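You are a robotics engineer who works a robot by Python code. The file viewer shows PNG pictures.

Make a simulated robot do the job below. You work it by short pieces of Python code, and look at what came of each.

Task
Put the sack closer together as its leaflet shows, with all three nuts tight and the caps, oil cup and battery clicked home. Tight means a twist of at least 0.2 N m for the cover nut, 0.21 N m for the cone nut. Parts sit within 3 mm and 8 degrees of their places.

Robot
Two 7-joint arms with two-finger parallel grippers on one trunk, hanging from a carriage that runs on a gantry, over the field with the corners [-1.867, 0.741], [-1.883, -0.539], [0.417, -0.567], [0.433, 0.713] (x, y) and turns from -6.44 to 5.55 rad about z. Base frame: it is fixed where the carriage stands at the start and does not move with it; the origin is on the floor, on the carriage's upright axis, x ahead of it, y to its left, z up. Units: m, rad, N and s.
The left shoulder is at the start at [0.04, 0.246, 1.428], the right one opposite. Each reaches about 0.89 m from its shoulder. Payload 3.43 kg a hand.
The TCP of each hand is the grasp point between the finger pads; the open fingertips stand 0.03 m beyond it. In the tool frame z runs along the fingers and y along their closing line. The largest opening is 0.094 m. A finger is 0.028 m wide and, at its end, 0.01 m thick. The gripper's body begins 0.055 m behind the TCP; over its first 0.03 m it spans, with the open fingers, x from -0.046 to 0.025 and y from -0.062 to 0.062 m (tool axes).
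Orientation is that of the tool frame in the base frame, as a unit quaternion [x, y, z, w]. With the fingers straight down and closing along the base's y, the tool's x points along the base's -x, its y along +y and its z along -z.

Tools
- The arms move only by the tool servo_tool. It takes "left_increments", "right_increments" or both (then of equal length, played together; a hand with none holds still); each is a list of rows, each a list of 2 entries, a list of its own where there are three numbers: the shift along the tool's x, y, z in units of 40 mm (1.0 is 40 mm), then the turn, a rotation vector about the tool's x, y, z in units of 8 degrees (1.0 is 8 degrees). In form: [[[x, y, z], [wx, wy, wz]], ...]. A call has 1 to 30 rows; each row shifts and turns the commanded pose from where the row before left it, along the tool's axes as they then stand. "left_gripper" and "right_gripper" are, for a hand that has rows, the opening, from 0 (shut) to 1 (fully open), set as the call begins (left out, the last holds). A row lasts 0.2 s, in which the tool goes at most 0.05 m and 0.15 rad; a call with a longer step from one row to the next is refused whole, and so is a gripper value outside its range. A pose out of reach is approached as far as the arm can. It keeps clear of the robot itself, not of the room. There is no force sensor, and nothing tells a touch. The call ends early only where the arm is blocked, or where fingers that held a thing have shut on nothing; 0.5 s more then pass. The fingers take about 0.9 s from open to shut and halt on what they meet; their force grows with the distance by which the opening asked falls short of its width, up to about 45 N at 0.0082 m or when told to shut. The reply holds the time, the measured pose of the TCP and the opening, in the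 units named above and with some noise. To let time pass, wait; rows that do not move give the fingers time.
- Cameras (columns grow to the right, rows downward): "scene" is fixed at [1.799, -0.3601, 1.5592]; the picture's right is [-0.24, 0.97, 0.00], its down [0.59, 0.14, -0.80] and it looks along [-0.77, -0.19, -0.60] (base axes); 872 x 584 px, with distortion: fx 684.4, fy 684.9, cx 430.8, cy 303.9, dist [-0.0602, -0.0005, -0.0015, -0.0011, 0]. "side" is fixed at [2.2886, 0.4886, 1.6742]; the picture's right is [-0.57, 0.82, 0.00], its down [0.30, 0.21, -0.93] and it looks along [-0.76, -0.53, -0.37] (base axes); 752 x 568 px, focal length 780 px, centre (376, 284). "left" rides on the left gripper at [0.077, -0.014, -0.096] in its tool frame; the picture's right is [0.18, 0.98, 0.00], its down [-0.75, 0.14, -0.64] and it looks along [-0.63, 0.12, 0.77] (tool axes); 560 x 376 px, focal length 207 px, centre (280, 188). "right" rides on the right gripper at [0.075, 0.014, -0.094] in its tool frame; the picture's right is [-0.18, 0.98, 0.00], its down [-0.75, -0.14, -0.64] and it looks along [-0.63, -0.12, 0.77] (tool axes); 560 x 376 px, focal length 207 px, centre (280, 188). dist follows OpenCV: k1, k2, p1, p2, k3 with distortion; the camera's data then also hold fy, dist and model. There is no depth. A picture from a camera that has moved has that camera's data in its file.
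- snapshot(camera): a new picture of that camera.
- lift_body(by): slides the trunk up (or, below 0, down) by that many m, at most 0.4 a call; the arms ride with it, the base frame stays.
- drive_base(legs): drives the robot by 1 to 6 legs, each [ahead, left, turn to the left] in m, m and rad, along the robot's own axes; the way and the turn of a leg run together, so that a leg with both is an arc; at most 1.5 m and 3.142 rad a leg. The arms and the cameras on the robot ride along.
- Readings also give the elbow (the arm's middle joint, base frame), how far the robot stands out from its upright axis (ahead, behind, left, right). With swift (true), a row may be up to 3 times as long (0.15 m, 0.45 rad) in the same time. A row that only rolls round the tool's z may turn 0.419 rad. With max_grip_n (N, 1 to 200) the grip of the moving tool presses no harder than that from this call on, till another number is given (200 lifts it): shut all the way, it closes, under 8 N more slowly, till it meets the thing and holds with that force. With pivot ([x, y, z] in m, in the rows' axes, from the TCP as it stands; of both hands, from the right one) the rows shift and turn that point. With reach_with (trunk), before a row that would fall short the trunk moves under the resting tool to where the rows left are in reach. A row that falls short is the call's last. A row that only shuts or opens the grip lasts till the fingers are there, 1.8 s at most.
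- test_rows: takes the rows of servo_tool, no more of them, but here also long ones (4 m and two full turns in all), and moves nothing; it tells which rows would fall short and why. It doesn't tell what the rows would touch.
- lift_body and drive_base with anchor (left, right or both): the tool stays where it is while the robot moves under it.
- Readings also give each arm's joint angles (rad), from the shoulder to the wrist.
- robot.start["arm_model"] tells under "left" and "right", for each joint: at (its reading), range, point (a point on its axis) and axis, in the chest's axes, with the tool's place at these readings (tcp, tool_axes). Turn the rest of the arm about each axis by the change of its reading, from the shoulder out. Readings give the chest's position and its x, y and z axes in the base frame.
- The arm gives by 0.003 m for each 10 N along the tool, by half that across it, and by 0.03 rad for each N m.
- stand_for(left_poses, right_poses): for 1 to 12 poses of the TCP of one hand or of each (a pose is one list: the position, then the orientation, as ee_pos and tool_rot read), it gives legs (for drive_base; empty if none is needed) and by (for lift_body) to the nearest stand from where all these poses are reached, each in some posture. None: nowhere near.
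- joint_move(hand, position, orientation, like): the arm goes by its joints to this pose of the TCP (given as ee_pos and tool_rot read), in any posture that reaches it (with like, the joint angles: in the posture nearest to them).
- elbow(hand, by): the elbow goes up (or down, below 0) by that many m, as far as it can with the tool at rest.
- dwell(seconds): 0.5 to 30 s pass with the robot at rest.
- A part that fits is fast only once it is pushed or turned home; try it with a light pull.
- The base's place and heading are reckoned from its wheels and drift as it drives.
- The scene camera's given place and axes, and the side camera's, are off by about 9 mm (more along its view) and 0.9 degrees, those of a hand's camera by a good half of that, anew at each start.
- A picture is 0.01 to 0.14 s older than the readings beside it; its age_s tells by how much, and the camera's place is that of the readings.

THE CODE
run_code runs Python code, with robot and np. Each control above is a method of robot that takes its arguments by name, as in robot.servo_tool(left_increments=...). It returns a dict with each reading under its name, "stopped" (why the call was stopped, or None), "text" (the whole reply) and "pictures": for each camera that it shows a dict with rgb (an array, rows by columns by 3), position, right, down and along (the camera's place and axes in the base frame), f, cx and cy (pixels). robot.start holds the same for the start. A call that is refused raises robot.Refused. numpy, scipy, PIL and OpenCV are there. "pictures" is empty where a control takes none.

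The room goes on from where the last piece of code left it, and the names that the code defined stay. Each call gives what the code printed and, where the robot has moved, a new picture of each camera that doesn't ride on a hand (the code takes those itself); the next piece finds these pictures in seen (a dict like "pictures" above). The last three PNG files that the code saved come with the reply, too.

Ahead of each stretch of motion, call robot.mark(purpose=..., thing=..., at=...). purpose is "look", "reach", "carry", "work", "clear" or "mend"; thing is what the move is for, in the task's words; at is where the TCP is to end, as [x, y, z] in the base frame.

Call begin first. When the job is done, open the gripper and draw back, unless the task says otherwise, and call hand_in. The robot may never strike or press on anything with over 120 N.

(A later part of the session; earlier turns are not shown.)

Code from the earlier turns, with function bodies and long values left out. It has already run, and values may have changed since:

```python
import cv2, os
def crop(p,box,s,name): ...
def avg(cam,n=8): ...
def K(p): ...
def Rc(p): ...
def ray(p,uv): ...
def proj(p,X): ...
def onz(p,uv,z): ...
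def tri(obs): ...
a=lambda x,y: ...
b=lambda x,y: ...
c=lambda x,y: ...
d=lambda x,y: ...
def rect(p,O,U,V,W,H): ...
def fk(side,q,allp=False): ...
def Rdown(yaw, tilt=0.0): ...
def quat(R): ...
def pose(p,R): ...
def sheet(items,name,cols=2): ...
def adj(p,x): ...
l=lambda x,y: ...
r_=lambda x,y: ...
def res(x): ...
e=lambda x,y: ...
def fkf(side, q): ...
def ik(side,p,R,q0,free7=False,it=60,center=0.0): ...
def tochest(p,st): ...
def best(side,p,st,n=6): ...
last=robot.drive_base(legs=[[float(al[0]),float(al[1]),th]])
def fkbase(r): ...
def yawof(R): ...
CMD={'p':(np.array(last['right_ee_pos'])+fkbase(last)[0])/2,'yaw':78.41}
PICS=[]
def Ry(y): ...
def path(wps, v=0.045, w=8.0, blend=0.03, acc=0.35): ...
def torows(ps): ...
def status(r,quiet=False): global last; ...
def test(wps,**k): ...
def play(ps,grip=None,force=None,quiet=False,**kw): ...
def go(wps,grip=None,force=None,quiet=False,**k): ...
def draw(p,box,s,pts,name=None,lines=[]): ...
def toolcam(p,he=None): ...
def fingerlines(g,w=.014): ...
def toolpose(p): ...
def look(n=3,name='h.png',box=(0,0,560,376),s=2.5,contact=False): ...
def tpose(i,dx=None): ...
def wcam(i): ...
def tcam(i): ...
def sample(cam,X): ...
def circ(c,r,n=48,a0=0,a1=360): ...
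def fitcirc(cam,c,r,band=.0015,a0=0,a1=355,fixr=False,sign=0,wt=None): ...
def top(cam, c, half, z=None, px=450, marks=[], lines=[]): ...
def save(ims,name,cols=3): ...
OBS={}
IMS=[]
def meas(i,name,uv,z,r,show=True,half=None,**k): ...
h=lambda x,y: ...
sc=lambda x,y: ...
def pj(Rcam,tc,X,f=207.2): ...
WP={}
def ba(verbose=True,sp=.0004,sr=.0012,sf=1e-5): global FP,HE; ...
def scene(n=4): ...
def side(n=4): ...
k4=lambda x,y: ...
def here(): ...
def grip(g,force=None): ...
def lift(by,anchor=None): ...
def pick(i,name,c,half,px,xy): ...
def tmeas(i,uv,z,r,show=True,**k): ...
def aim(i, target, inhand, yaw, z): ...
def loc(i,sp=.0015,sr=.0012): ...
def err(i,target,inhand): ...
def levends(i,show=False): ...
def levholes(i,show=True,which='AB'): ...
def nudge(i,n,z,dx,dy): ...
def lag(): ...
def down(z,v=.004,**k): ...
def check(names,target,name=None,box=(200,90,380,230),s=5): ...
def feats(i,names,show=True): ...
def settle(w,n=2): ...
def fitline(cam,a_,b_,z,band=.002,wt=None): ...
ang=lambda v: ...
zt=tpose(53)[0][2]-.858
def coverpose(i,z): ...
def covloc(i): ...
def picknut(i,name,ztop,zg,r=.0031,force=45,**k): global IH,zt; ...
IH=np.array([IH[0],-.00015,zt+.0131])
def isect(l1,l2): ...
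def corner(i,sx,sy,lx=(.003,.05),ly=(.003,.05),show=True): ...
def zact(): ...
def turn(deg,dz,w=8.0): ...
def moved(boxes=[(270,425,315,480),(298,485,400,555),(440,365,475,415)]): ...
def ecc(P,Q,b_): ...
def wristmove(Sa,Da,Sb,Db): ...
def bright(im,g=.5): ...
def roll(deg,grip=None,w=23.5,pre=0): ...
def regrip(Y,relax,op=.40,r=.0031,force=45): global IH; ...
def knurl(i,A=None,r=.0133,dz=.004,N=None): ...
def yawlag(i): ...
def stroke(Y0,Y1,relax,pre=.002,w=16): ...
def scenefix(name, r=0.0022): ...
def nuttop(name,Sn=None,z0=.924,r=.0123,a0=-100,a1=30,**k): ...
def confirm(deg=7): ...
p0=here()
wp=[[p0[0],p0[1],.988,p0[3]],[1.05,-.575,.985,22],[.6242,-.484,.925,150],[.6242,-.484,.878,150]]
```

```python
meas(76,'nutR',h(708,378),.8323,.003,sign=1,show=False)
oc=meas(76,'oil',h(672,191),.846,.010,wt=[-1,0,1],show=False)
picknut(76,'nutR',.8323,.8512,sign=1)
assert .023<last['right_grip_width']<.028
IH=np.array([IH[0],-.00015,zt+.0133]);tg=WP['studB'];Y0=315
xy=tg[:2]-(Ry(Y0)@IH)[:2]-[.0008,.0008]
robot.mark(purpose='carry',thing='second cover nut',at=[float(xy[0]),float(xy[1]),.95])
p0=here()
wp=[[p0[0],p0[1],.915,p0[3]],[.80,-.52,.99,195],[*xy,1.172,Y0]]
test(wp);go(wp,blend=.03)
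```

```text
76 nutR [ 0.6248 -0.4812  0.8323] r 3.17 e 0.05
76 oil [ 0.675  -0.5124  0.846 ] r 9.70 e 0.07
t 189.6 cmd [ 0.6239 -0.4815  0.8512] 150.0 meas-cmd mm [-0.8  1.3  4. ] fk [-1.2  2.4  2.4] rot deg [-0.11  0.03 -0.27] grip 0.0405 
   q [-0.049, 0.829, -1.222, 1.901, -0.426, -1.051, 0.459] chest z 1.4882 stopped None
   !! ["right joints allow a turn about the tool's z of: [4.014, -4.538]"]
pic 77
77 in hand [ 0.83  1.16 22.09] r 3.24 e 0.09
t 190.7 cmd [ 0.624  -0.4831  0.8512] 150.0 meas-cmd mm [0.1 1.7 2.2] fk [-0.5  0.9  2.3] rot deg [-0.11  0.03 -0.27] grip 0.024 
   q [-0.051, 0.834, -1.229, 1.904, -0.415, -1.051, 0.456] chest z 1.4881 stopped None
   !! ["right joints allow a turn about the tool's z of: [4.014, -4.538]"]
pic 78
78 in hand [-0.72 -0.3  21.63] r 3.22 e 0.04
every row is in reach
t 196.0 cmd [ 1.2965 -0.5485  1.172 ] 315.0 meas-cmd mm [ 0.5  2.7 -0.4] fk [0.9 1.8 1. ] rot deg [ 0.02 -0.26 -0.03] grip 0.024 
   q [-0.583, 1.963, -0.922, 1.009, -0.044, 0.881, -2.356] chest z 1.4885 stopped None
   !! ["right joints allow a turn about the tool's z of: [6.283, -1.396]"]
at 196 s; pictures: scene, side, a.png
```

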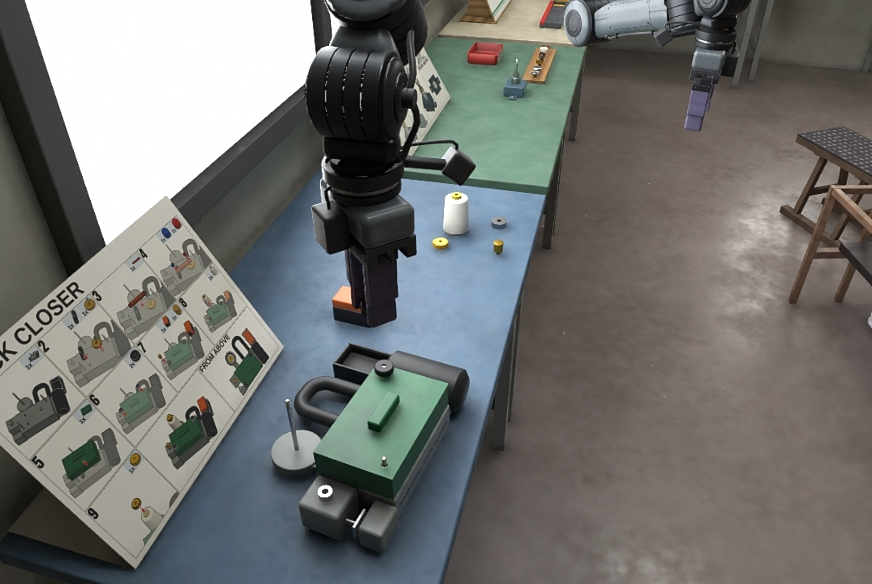

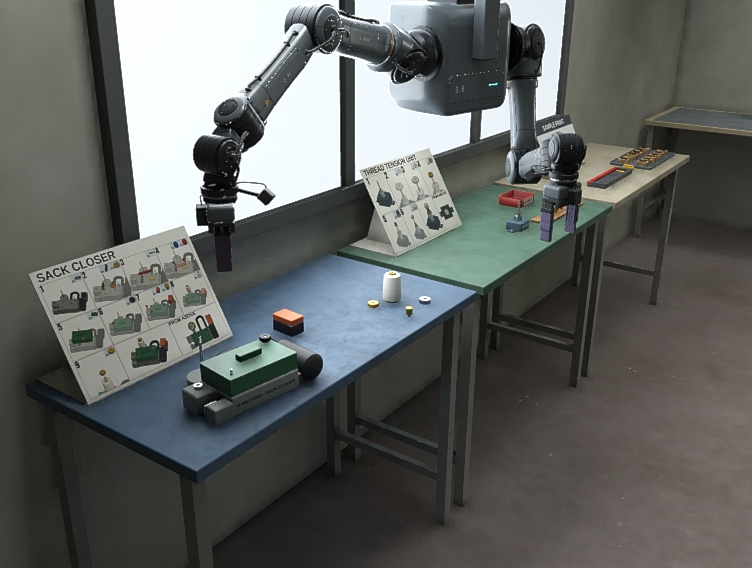

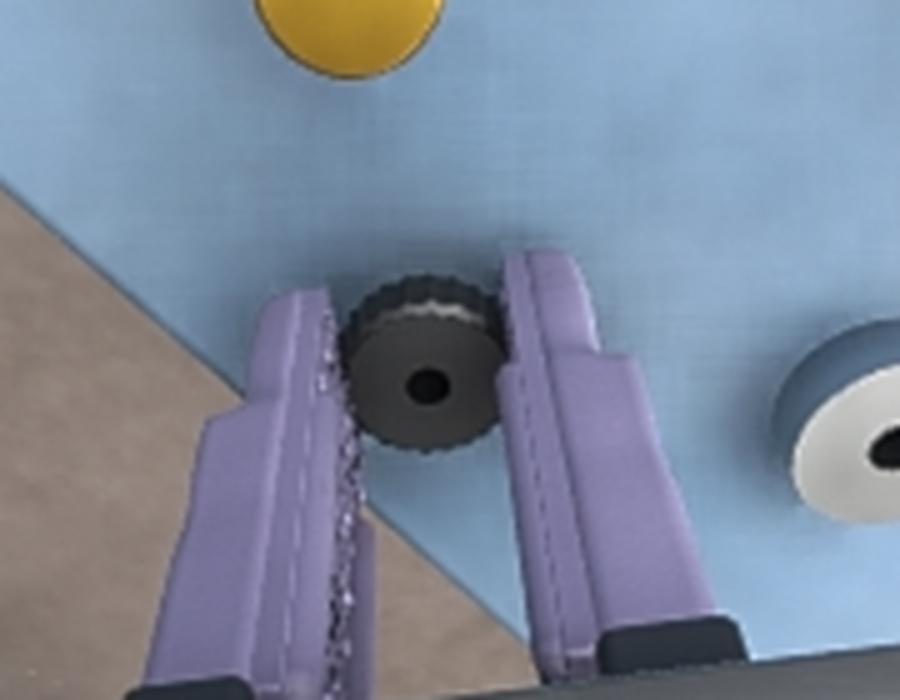

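```python
lift(-.187)
i=look(name='a.png')['id']
feats(i,['sock']);corner(i,1,1,lx=(.002,.03),ly=(.002,.015));corner(i,-1,-1);corner(i,1,-1,ly=(.003,.02));meas(i,'plate',WP['plate'],WP['plate'][2],.0355,band=.002,sign=-1,a0=215,a1=325,fixr=True)
tmeas(i,IH,zt,.0031,sign=1)
IMS.append(top(wcam(i),WP['studB'],.008,px=260));IMS.append(top(wcam(i),WP['spin'],.008,px=260))
save(IMS,'b.png',4);IMS.clear()
```

```text
t 198.8 cmd [ 1.2965 -0.5485  0.985 ] 315.0 meas-cmd mm [1.  1.  1.4] fk [ 1.1  1.6 -1. ] rot deg [ 0.06 -0.15 -0.03] grip 0.024 
   q [-0.578, 1.96, -0.92, 1.007, -0.054, 0.883, -2.367] chest z 1.2997 stopped None
pic 79
79 sock [ 1.3303 -0.6163  0.8778] r 2.64 e 0.28
79 c+1+1 [ 1.3172 -0.5337  0.9085] 0.01 0.22
79 c-1-1 [ 1.1259 -0.6119  0.9085] 0.18 0.08
79 c+1-1 [ 1.303  -0.6399  0.9085] 0.09 0.73
79 plate [ 1.2459 -0.6928  0.8377] r 35.50 e 0.17
79 in hand [-0.71 -0.3  21.63] r 3.30 e 0.05
at 199 s; pictures: scene, side, a.png, b.png
```

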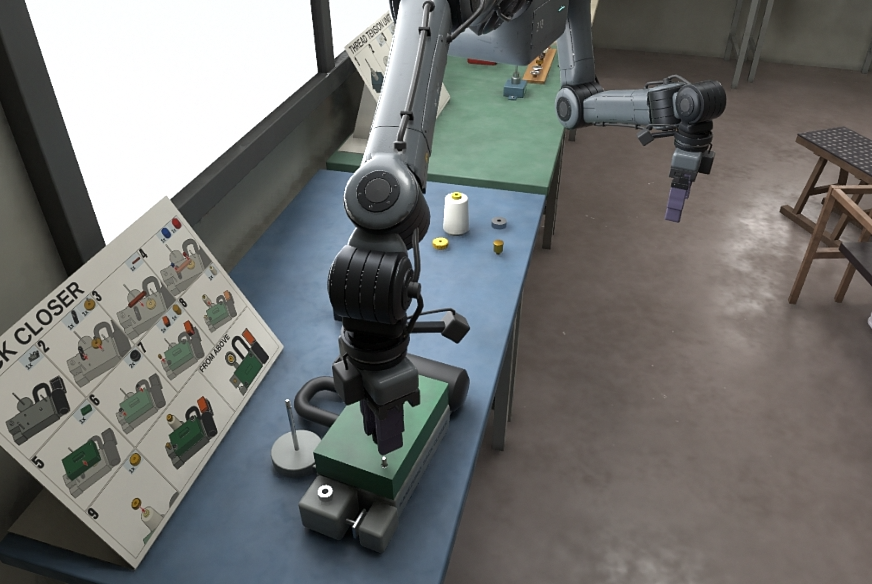

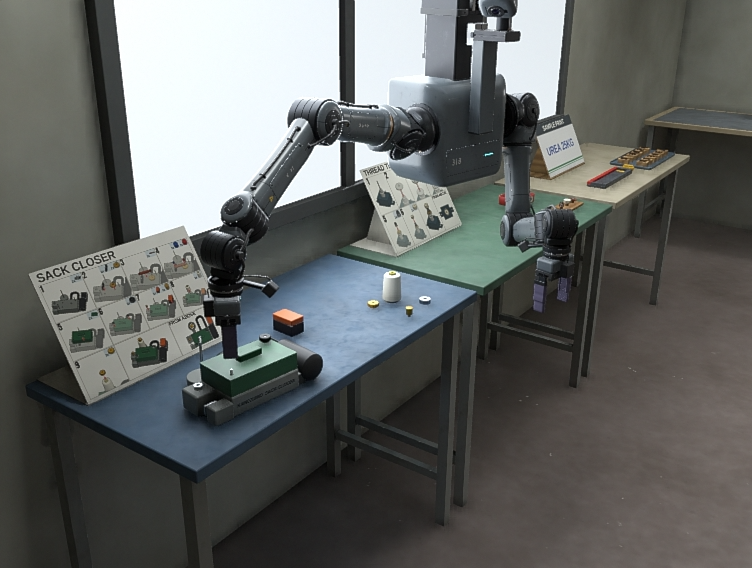

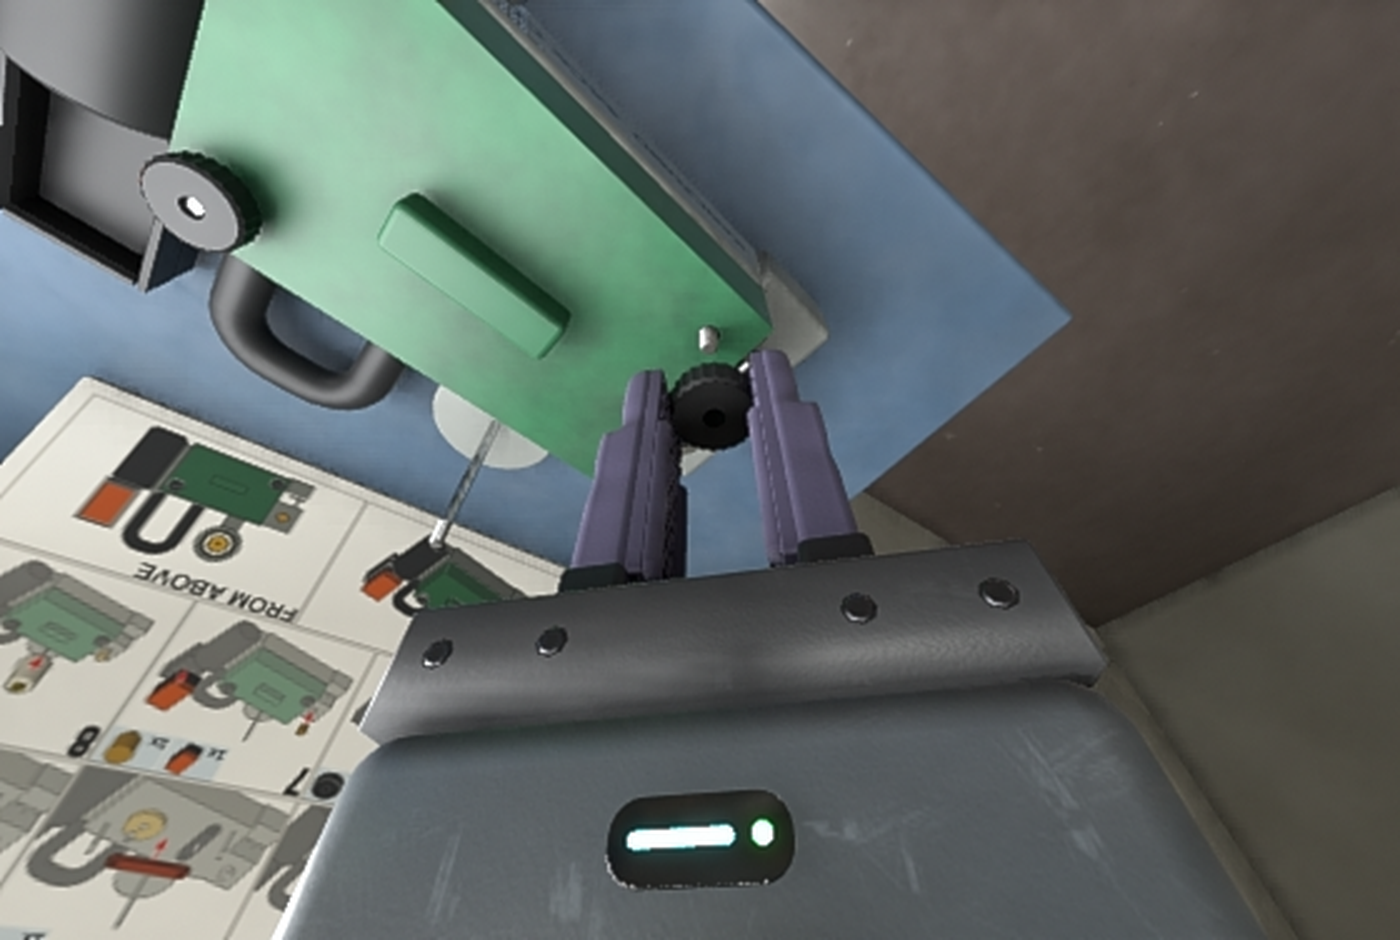

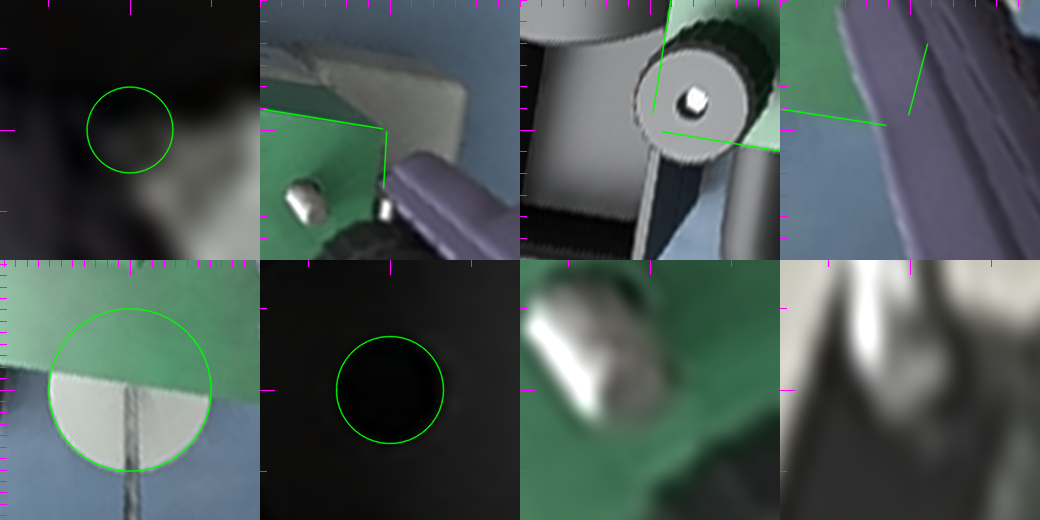

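```python
for n in ('sock','c+1+1','c-1-1','c+1-1'): del OBS[(79,n)]
pick(79,'studB',WP['studB'],.008,260,(114,124));feats(79,['studA'],False);loc(79);err(79,tg,IH)
def track(i0,i,name,X,half=.008):
    WP[name]=np.array(X,float);px=96
    A=cv2.cvtColor(top(wcam(i0),X,half,px=px),cv2.COLOR_RGB2GRAY).astype(np.float32)[16:,16:];B=cv2.cvtColor(top(wcam(i),X,half,px=px),cv2.COLOR_RGB2GRAY).astype(np.float32)[16:,16:]
    cc,M=cv2.findTransformECC(A,B,np.eye(2,3,dtype=np.float32),cv2.MOTION_TRANSLATION); d_=M[:,2]*2*half/px
    OBS[(i,name)]=proj(wcam(i),WP[name]+[d_[0],-d_[1],0]); print(i,name,'shift mm',np.round([d_[0]*1e3,-d_[1]*1e3],2),'cc',round(cc,3))
w=aim(79,tg,IH,Y0,.9585);w[3]=Y0;print(np.array(w)-here())
go([w],v=.012);settle(w,1)
i=look(name='a.png',box=(40,20,400,240),s=3.5)['id']
def locB(i):
    feats(i,['studA'],False);meas(i,'plate',WP['plate'],WP['plate'][2],.0355,band=.002,sign=-1,a0=215,a1=325,fixr=True,show=False)
    track(79,i,'hd',onz(wcam(79),h(556,338),.921),.014);loc(i);return err(i,tg,IH)
locB(i)
```

```text
79 studA [ 1.1439 -0.5965  0.9208] r 2.23 e 0.09
loc 79 [ 0.5   0.34  0.67 -0.04 -0.47 -0.64] [('plate', 0.33), ('studB', 0.51), ('studA', 0.37)]
in-hand point at [ 1.2982 -0.548   0.9508] off target mm [0.49 0.36] yaw 314.88
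[-0.0005 -0.0004 -0.0265  0.    ]
t 200.3 cmd [ 1.296  -0.5489  0.9585] 315.0 meas-cmd mm [0.6 1.2 0.6] fk [ 1.7  2.  -0.8] rot deg [ 0.06 -0.15 -0.03] grip 0.024 
   q [-0.682, 1.911, -0.82, 0.965, -0.056, 0.864, -2.37] chest z 1.2997 stopped None
   !! ["right joints allow a turn about the tool's z of: [6.283, -1.222]"]
t 200.6 cmd [ 1.296  -0.5489  0.9585] 315.0 meas-cmd mm [0.4 1.4 0.5] fk [ 2.1  1.  -0.8] rot deg [ 0.06 -0.15 -0.03] grip 0.024 
   q [-0.682, 1.911, -0.822, 0.965, -0.056, 0.862, -2.37] chest z 1.2997 stopped None
   !! ["right joints allow a turn about the tool's z of: [6.283, -1.222]"]
pic 80
80 studA [ 1.1438 -0.5966  0.9208] r 2.10 e 0.09
80 plate [ 1.246  -0.693   0.8377] r 35.50 e 0.10
80 hd shift mm [-0.55 -0.18] cc 0.992
loc 80 [ 0.51  0.56  0.42 -0.15 -0.21 -0.06] [('studA', 0.11), ('plate', 0.21), ('hd', 0.1)]
in-hand point at [ 1.2978 -0.5482  0.9239] off target mm [0.15 0.15] yaw 314.91
at 201 s; pictures: scene, side, a.png
```

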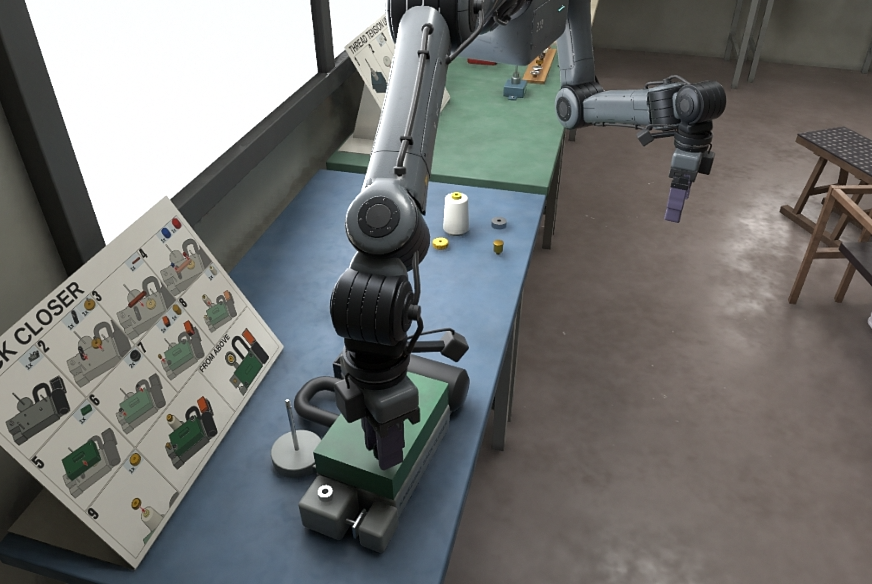

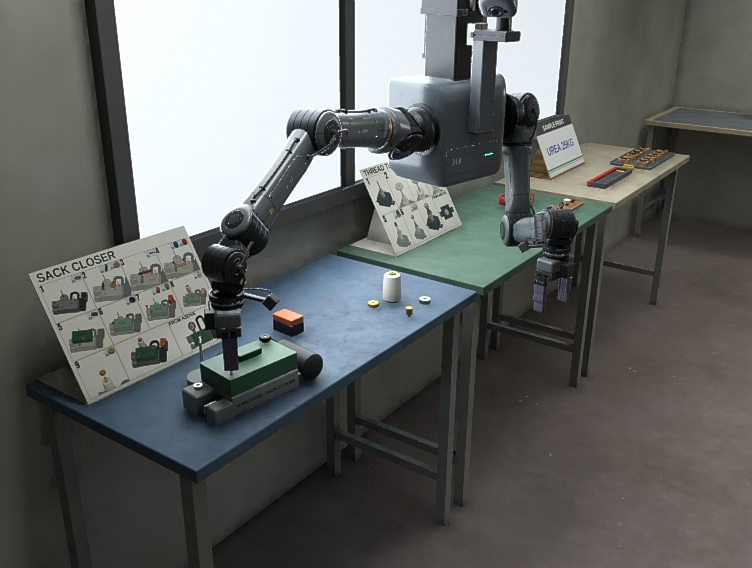

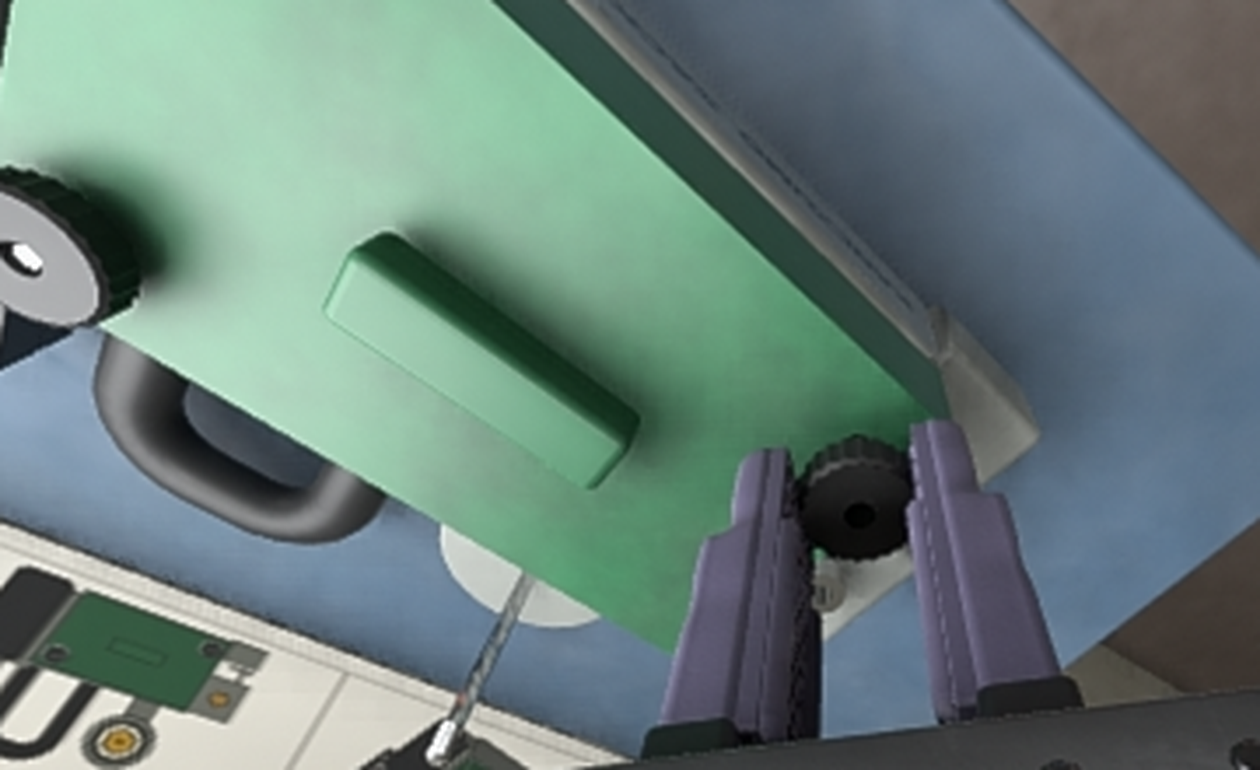

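```python
down(.9468)
i=look(name=None,contact=True)['id'];e_=locB(i)
assert e_[2]<.9162
robot.mark(purpose='work',thing='second cover nut',at=[1.2976,-.5484,.943])
turn(297,-.0008);moved();nuttop('studB',z0=.926)
j=look(name=None,contact=True)['id'];print(yawlag(j))
save([bright(draw(PICS[k],(255,130,315,190),7,[])) for k in (i,j)]+IMS,'a.png');IMS.clear()
```

```text
t 202.0 cmd [ 1.296  -0.5489  0.9468] 315.0 meas-cmd mm [1.5 1.8 1.3] fk [ 2.   1.1 -1.3] rot deg [-0.07 -0.47 -0.13] grip 0.0241 
   q [-0.744, 1.892, -0.763, 0.948, -0.059, 0.85, -2.372] chest z 1.2996 stopped None
   !! ["right joints allow a turn about the tool's z of: [6.109, -1.222]"]
pic 81
81 studA [ 1.1438 -0.5961  0.9208] r 2.02 e 0.09
81 plate [ 1.2467 -0.6928  0.8377] r 35.50 e 0.16
81 hd shift mm [0.01 0.55] cc 0.991
loc 81 [ 0.01 -0.49 -0.12  0.16 -0.57 -0.27] [('studA', 0.15), ('plate', 0.07), ('hd', 0.22)]
in-hand point at [ 1.2984 -0.5486  0.9118] off target mm [ 0.76 -0.25] yaw 314.9
t 208.3 cmd [ 1.2962 -0.5502  0.9462] 84.4 meas-cmd mm [1.2 3.6 1.4] fk [ 1.8  2.9 -1.2] rot deg [ 0.24 -0.09 -0.19] grip 0.0242 
   q [-0.935, 1.691, 0.035, 0.688, -0.944, 0.709, 0.887] chest z 1.2996 stopped None
   !! ["right joints allow a turn about the tool's z of: [2.094, -5.236]"]
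t 210.3 cmd [ 1.2957 -0.5495  0.946 ] 18.0 meas-cmd mm [ 1.5  2.7 -0.1] fk [ 2.2  1.9 -0.3] rot deg [ 0.15 -0.21 -0.17] grip 0.0242 
   q [-0.934, 1.691, 0.035, 0.688, -0.944, 0.707, 2.047] chest z 1.3003 stopped None
   !! ["right joints allow a turn about the tool's z of: [1.047, -6.283]"]
   part bottom 0.9109 lag -0.2 mm
   machine shift px [array([0.1 , 0.01], dtype=float32), array([0.18, 0.3 ], dtype=float32), array([ 0.13, -0.01], dtype=float32)]
   nut top z 0.9262 (miss 0.78 mm)
pic 82
-0.16
at 210 s; pictures: scene, side, a.png
```

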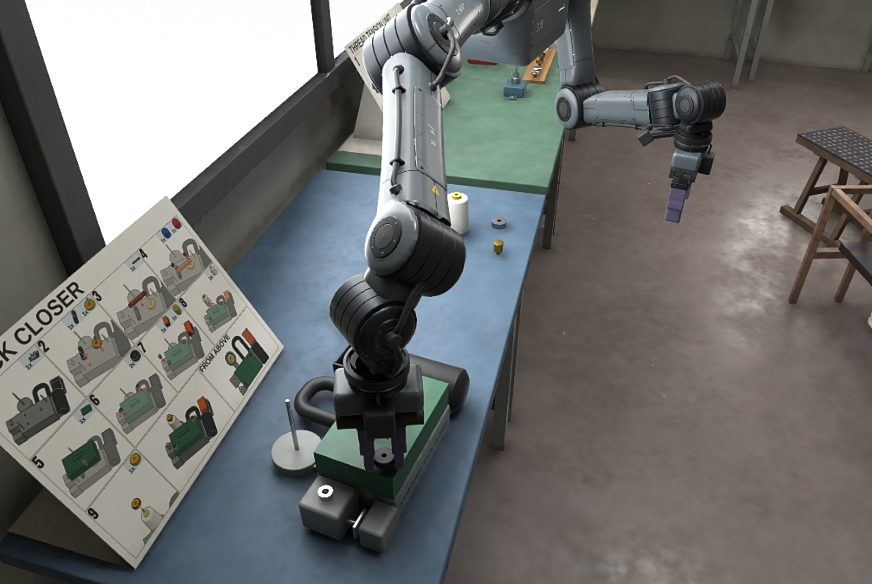

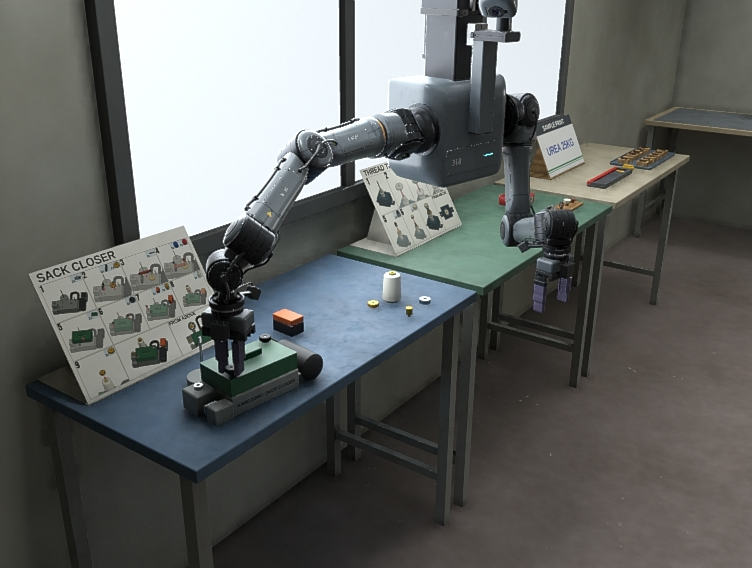

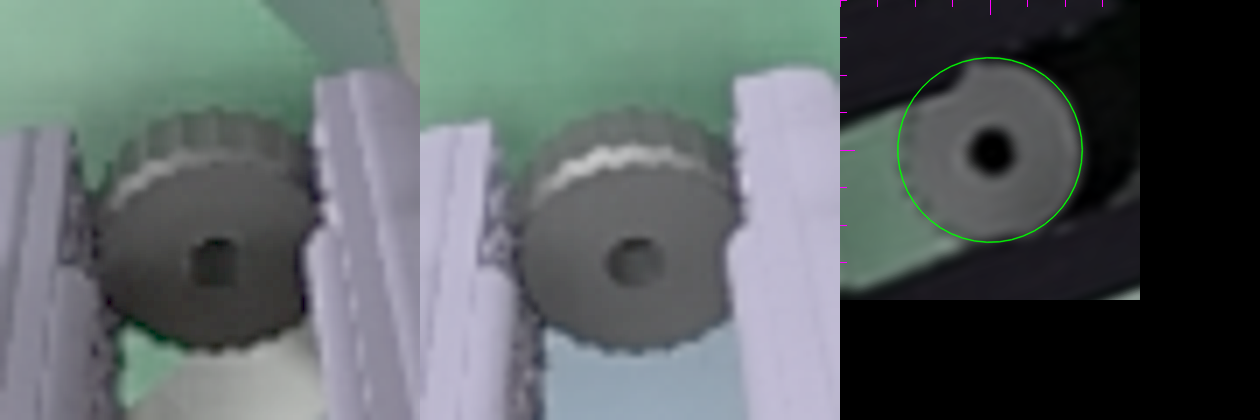

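```python
print(here(), CMD)
```

```text
[np.float64(1.2956543075423892), np.float64(-0.5495492893011817), np.float64(0.946), 18.0] {'p': array([ 1.2957, -0.5495,  0.946 ]), 'yaw': 18.0}
at 210 s; pictures: none, as the robot has not moved
```

```python
robot.mark(purpose='work',thing='cover nut',at=[float(x) for x in CMD['p']])
stroke(292,-20,relax=0.0,pre=.0016,w=20); nuttop('studB',z0=.925)
```

```text
!! ["right joints allow a turn about the tool's z of: [1.047, -6.283]"]
t 214.8 cmd [ 1.2957 -0.5495  0.946 ] 292.0 meas-cmd mm [2.1 1.7 1.8] fk [2.  2.3 1.2] rot deg [-0.1   0.06  0.02] grip 0.0379 
   q [-0.951, 1.939, -0.84, 0.908, 0.375, 0.845, -1.623] chest z 1.2994 stopped None
   !! ["right joints allow a turn about the tool's z of: [5.76, -1.571]"]
t 215.5 cmd [ 1.2957 -0.5495  0.946 ] 292.0 meas-cmd mm [2.2 1.8 1.8] fk [2.1 1.9 1.2] rot deg [0.   0.   0.02] grip 0.0243 
   q [-0.951, 1.939, -0.84, 0.908, 0.375, 0.845, -1.623] chest z 1.2994 stopped None
   !! ["right joints allow a turn about the tool's z of: [5.76, -1.571]"]
pic 83
83 in hand [-0.9  -0.06 21.63] r 3.15 e 0.10
t 219.5 cmd [ 1.2957 -0.5495  0.9444] -20.0 meas-cmd mm [1.5 1.9 2.5] fk [2.  1.2 1.7] rot deg [-0.15 -0.21 -0.28] grip 0.024 
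   q [-0.983, 1.686, 0.112, 0.674, -0.983, 0.688, 2.679] chest z 1.2994 stopped None
   !! ["right joints allow a turn about the tool's z of: [0.349, -6.283]"]
   machine shift px [array([0.11, 0.01], dtype=float32), array([0.2 , 0.35], dtype=float32), array([0.13, 0.02], dtype=float32)]
pic 84
   wrist moved mm [-13.7  -13.93 -16.81]
   yaw lag 0.15 -0.23
   nut top z 0.9252 (miss 2.63 mm)
at 219 s; pictures: scene, side, a.png
```

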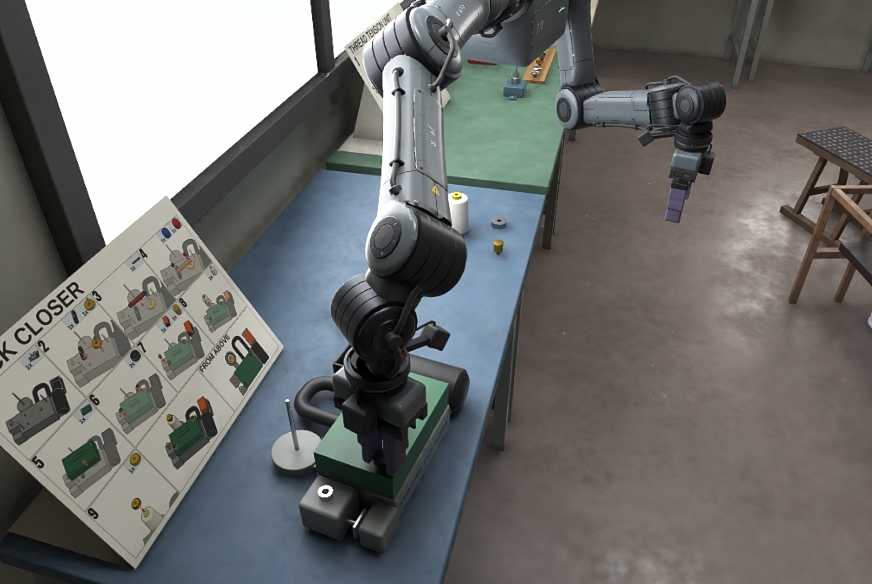

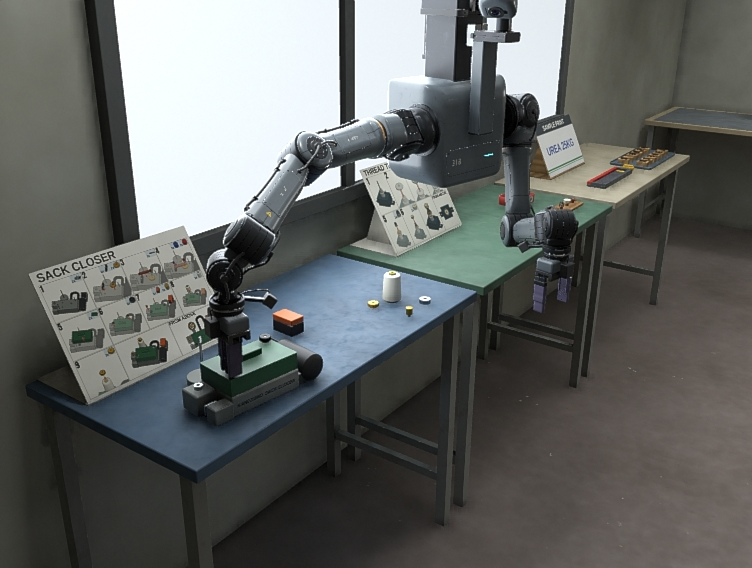

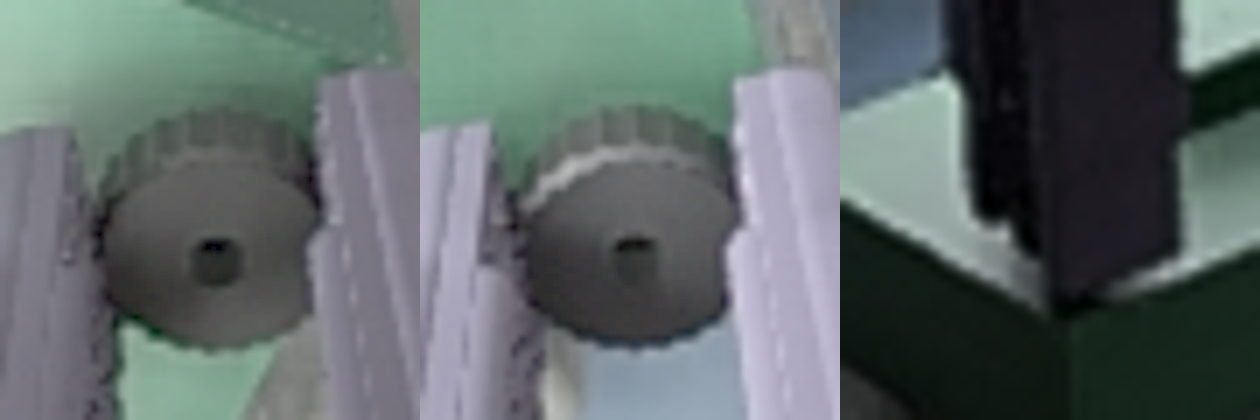

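```python
robot.mark(purpose='work',thing='cover nut',at=[float(x) for x in CMD['p']])
for k in range(2):
    stroke(315,-20,relax=0.0007,pre=.0016,w=20); nuttop('studB',z0=.924)
    if yawlag(len(PICS)-1)>.6: break
```

```text
!! ["right joints allow a turn about the tool's z of: [0.349, -6.283]"]
t 224.2 cmd [ 1.2957 -0.5495  0.9451] 315.0 meas-cmd mm [1.6 2.1 2.7] fk [0.3 2.3 2.4] rot deg [ 0.06 -0.15  0.23] grip 0.0381 
   q [-0.963, 1.943, -0.848, 0.911, 0.405, 0.833, -2.002] chest z 1.3005 stopped None
   !! ["right joints allow a turn about the tool's z of: [6.109, -1.222]"]
t 225.0 cmd [ 1.2957 -0.5495  0.9451] 315.0 meas-cmd mm [1.4 2.8 1.9] fk [1.1 3.4 3. ] rot deg [ 0.17 -0.19  0.23] grip 0.0255 
   q [-0.963, 1.943, -0.846, 0.909, 0.405, 0.833, -2.002] chest z 1.3005 stopped None
   !! ["right joints allow a turn about the tool's z of: [6.109, -1.222]"]
pic 85
85 in hand [-0.97 -0.03 21.63] r 3.13 e 0.19
t 229.2 cmd [ 1.2957 -0.5495  0.9435] -20.0 meas-cmd mm [1.5 1.9 2.6] fk [1.  1.9 2.9] rot deg [ 0.13  0.09 -0.15] grip 0.0255 
   q [-0.986, 1.689, 0.098, 0.675, -0.963, 0.707, 2.695] chest z 1.3008 stopped None
   !! ["right joints allow a turn about the tool's z of: [0.349, -6.283]"]
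   machine shift px [array([ 0.12, -0.  ], dtype=float32), array([0.18, 0.33], dtype=float32), array([ 0.14, -0.  ], dtype=float32)]
pic 86
   wrist moved mm [-13.6  -12.85 -15.6 ]
   yaw lag 0.25 -0.26
   nut top z 0.9247 (miss 1.47 mm)
   !! ["right joints allow a turn about the tool's z of: [0.349, -6.283]"]
t 234.0 cmd [ 1.2957 -0.5495  0.9442] 315.0 meas-cmd mm [2.4 1.3 2.7] fk [0.8 1.5 1.5] rot deg [ 0.15  0.06 -0.03] grip 0.0376 
   q [-0.93, 1.93, -0.826, 0.915, 0.326, 0.846, -2.061] chest z 1.3007 stopped None
   !! ["right joints allow a turn about the tool's z of: [6.109, -1.222]"]
t 234.7 cmd [ 1.2957 -0.5495  0.9442] 315.0 meas-cmd mm [2.9 1.5 2.7] fk [0.9 1.3 1.3] rot deg [ 0.21 -0.09 -0.03] grip 0.024 
   q [-0.93, 1.929, -0.827, 0.915, 0.328, 0.845, -2.061] chest z 1.3008 stopped None
   !! ["right joints allow a turn about the tool's z of: [6.109, -1.222]"]
pic 87
87 in hand [-0.21  0.13 21.63] r 3.09 e 0.13
t 238.9 cmd [ 1.2957 -0.5495  0.9426] -20.0 meas-cmd mm [2.5 2.  1.5] fk [1.  2.  2.3] rot deg [ 0.    0.   -0.28] grip 0.024 
   q [-0.998, 1.695, 0.091, 0.679, -0.948, 0.716, 2.712] chest z 1.3006 stopped None
   !! ["right joints allow a turn about the tool's z of: [0.349, -6.283]"]
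   machine shift px [array([ 0.12, -0.  ], dtype=float32), array([0.2 , 0.36], dtype=float32), array([ 0.12, -0.01], dtype=float32)]
pic 88
   wrist moved mm [-16.93 -13.84 -19.52]
   yaw lag -0.17 -0.35
   nut top z 0.9233 (miss 0.88 mm)
at 239 s; pictures: scene, side, a.png
```

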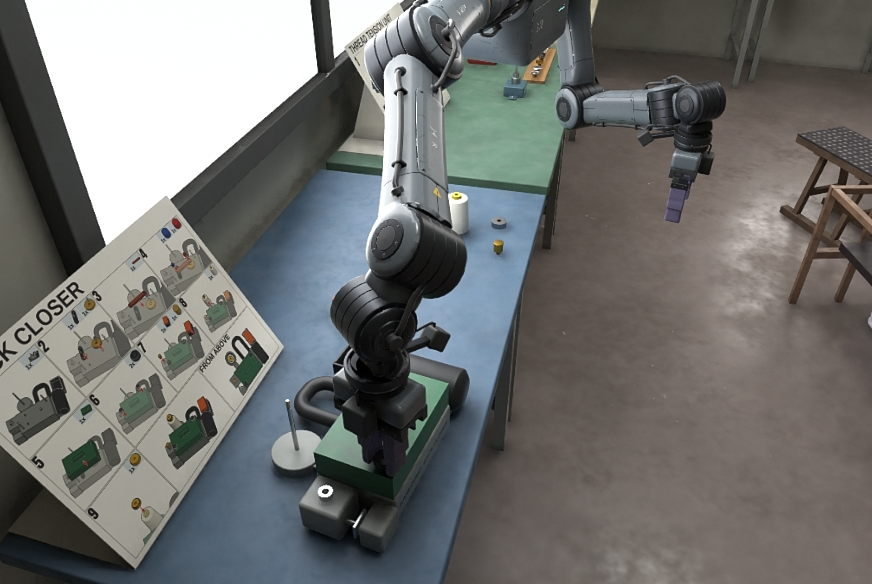

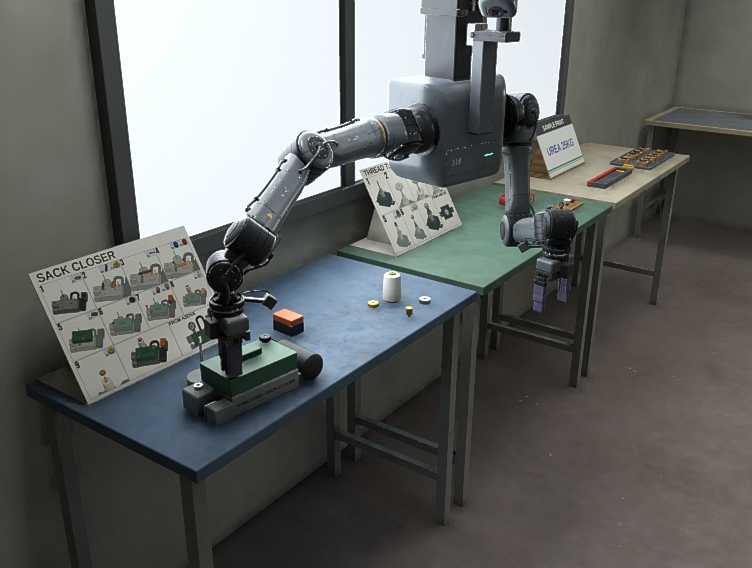

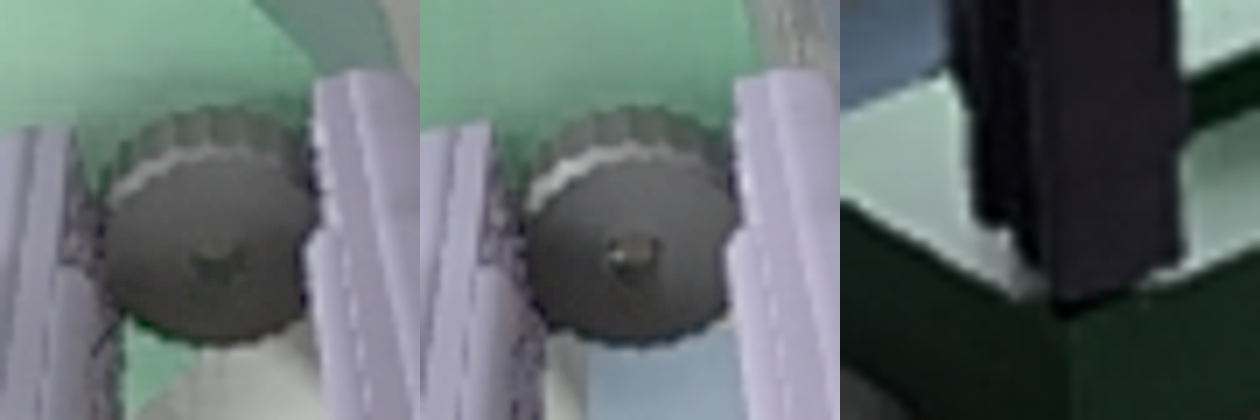

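```python
robot.mark(purpose='work',thing='cover nut',at=[float(x) for x in CMD['p']])
stroke(315,20,relax=0.0007,pre=.0014,w=16); nuttop('studB',z0=.923)
```

```text
!! ["right joints allow a turn about the tool's z of: [0.349, -6.283]"]
t 243.8 cmd [ 1.2957 -0.5495  0.9433] 315.0 meas-cmd mm [2.2 1.7 1. ] fk [2.4 0.  1.3] rot deg [ 0.21 -0.09  0.33] grip 0.038 
   q [-0.948, 1.93, -0.824, 0.911, 0.346, 0.84, -2.051] chest z 1.3011 stopped None
   !! ["right joints allow a turn about the tool's z of: [6.109, -1.222]"]
t 244.5 cmd [ 1.2957 -0.5495  0.9433] 315.0 meas-cmd mm [2.4 1.9 0.9] fk [2.8 0.2 1.2] rot deg [ 0.27 -0.24  0.33] grip 0.0255 
   q [-0.949, 1.93, -0.824, 0.911, 0.347, 0.838, -2.051] chest z 1.3011 stopped None
   !! ["right joints allow a turn about the tool's z of: [6.109, -1.222]"]
pic 89
89 in hand [ 0.69  0.12 21.63] r 3.39 e 0.23
t 249.1 cmd [ 1.2957 -0.5495  0.9419] 20.0 meas-cmd mm [2.6 2.2 2.3] fk [1.9 2.3 3. ] rot deg [-0.11 -0.02  1.09] grip 0.0252 
   q [-0.89, 1.702, -0.044, 0.707, -0.909, 0.726, 2.026] chest z 1.2996 stopped None
   !! ["right joints allow a turn about the tool's z of: [1.047, -6.283]"]
   machine shift px [array([0.13, 0.  ], dtype=float32), array([0.18, 0.32], dtype=float32), array([0.12, 0.01], dtype=float32)]
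pic 90
   wrist moved mm [-16.94 -13.25 -20.17]
   yaw lag 0.18 1.13
   nut top z 0.9230 (miss 0.82 mm)
at 249 s; pictures: scene, side, a.png
```

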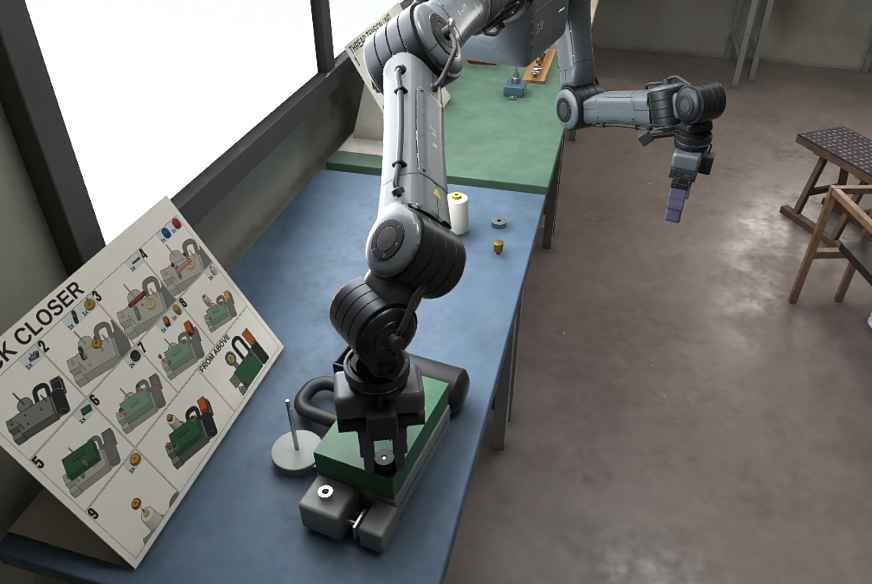

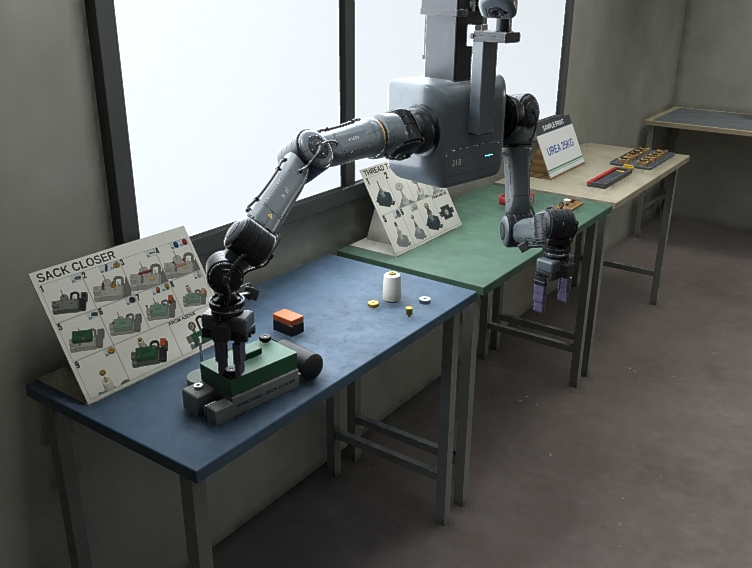

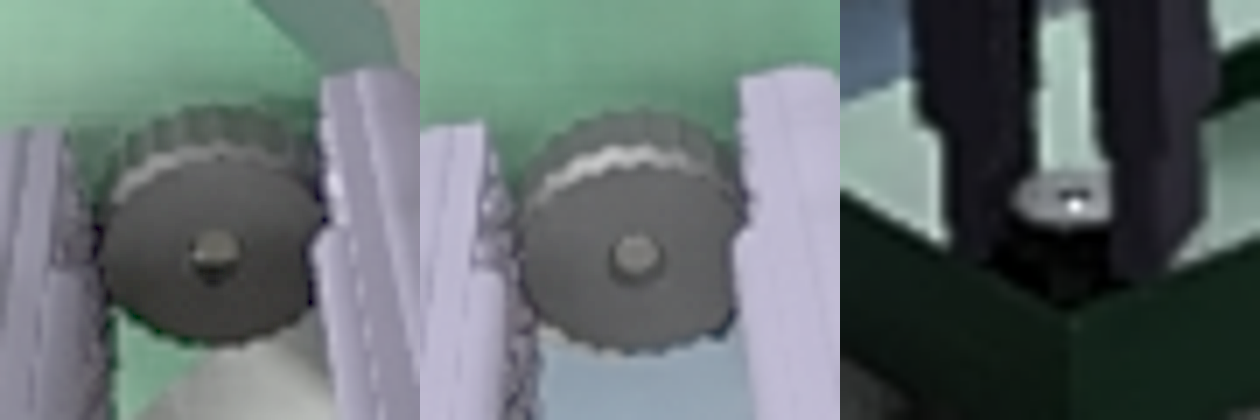

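```python
for i in range(len(PICS)):
    p=PICS[i]; print(i,np.round(p['tp'][0],3),round(yawof(p['tp'][1])),end=' | ')
save([bright(draw(PICS[i],(0,0,560,376),1.6,[])) for i in (4,8,41,51,62,63)],'a.png',2)
```

```text
0 [ 0.889 -0.306  1.054] 78 | 1 [ 0.824 -0.46   0.985] 140 | 2 [ 0.781 -0.547  0.915] -163 | 3 [ 0.783 -0.549  0.872] -164 | 4 [ 0.82  -0.601  0.874] -142 | 5 [ 0.82  -0.601  0.886] -142 | 6 [ 0.83  -0.622  0.854] -145 | 7 [ 0.831 -0.622  0.851] -144 | 8 [ 0.93 -0.6   1.  ] -134 | 9 [ 1.13  -0.586  0.999] -114 | 10 [ 1.263 -0.577  1.   ] -99 | 11 [ 1.264 -0.576  0.945] -99 | 12 [ 1.265 -0.578  0.91 ] -99 | 13 [ 1.266 -0.578  0.902] -99 | 14 [ 1.2   -0.572  0.973] -120 | 15 [ 0.875 -0.523  0.885] 126 | 16 [ 0.876 -0.522  0.851] 126 | 17 [ 0.877 -0.522  0.851] 126 | 18 [ 1.184 -0.576  0.958] -113 | 19 [ 1.184 -0.577  0.911] -113 | 20 [ 1.185 -0.577  0.902] -113 | 21 [ 1.15  -0.6    0.975] -117 | 22 [ 0.808 -0.854  0.881] -134 | 23 [ 0.807 -0.852  0.85 ] -135 | 24 [ 0.807 -0.852  0.85 ] -135 | 25 [ 1.223 -0.586  0.957] -173 | 26 [ 1.224 -0.584  0.926] -173 | 27 [ 1.224 -0.583  0.908] -173 | 28 [ 1.17  -0.596  0.974] -173 | 29 [ 0.802 -0.663  0.875] -173 | 30 [ 0.804 -0.665  0.851] -173 | 31 [ 0.804 -0.665  0.851] -173 | 32 [ 1.267 -0.577  0.946] -173 | 33 [ 1.269 -0.578  0.928] -173 | 34 [ 1.269 -0.578  0.928] -173 | 35 [ 1.268 -0.577  0.93 ] -173 | 36 [ 1.268 -0.577  0.921] -173 | 37 [ 1.268 -0.576  0.918] -173 | 38 [ 1.269 -0.577  0.916] -173 | 39 [ 1.268 -0.577  0.92 ] -173 | 40 [ 1.211 -0.592  0.972] -173 | 41 [ 0.994 -0.652  0.875] -173 | 42 [ 0.996 -0.654  0.851] -173 | 43 [ 0.996 -0.654  0.85 ] -173 | 44 [ 1.179 -0.589  0.945] -173 | 45 [ 1.181 -0.588  0.928] -173 | 46 [ 1.18  -0.589  0.927] -173 | 47 [ 1.179 -0.588  0.92 ] -173 | 48 [ 1.18  -0.588  0.917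] -173 | 49 [ 1.178 -0.588  0.919] -173 | 50 [ 1.178 -0.589  1.061] -173 | 51 [ 0.678 -0.734  0.956] 107 | 52 [ 0.578 -0.754  0.921] 93 | 53 [ 0.578 -0.757  0.89 ] 93 | 54 [ 0.578 -0.757  0.891] 93 | 55 [ 1.221 -0.573  0.998] 171 | 56 [ 1.223 -0.573  0.96 ] 171 | 57 [ 1.223 -0.572  0.94 ] 171 | 58 [ 1.15  -0.61   0.988] -178 | 59 [ 0.677 -0.874  0.878] -130 | 60 [ 0.677 -0.875  0.852] -130 | 61 [ 0.677 -0.875  0.852] -130 | 62 [ 1.144 -0.596  0.982] -35 | 63 [ 1.144 -0.596  0.957] -35 | 64 [ 1.144 -0.595  0.947] -35 | 65 [ 1.144 -0.595  0.947] -145 | 66 [ 1.144 -0.596  0.945] 5 | 67 [ 1.144 -0.596  0.944] -35 | 68 [ 1.144 -0.595  0.944] 3 | 69 [ 1.144 -0.596  0.944] -35 | 70 [ 1.144 -0.596  0.944] 3 | 71 [ 1.144 -0.596  0.943] -35 | 72 [ 1.143 -0.596  0.944] 3 | 73 [ 1.144 -0.596  0.943] -35 | 74 [ 1.144 -0.596  0.942] 4 | 75 [ 1.143 -0.596  0.942] -3 | 76 [ 0.625 -0.484  0.879] 150 | 77 [ 0.623 -0.48   0.854] 150 | 78 [ 0.624 -0.482  0.853] 150 | 79 [ 1.297 -0.548  0.985] -45 | 80 [ 1.297 -0.548  0.958] -45 | 81 [ 1.298 -0.547  0.947] -45 | 82 [ 1.298 -0.547  0.946] 18 | 83 [ 1.298 -0.548  0.948] -68 | 84 [ 1.297 -0.548  0.946] -20 | 85 [ 1.297 -0.546  0.948] -45 | 86 [ 1.297 -0.548  0.946] -20 | 87 [ 1.298 -0.548  0.946] -45 | 88 [ 1.297 -0.548  0.945] -20 | 89 [ 1.298 -0.548  0.944] -45 | 90 [ 1.298 -0.547  0.945] 21 |
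at 249 s; pictures: a.png
```

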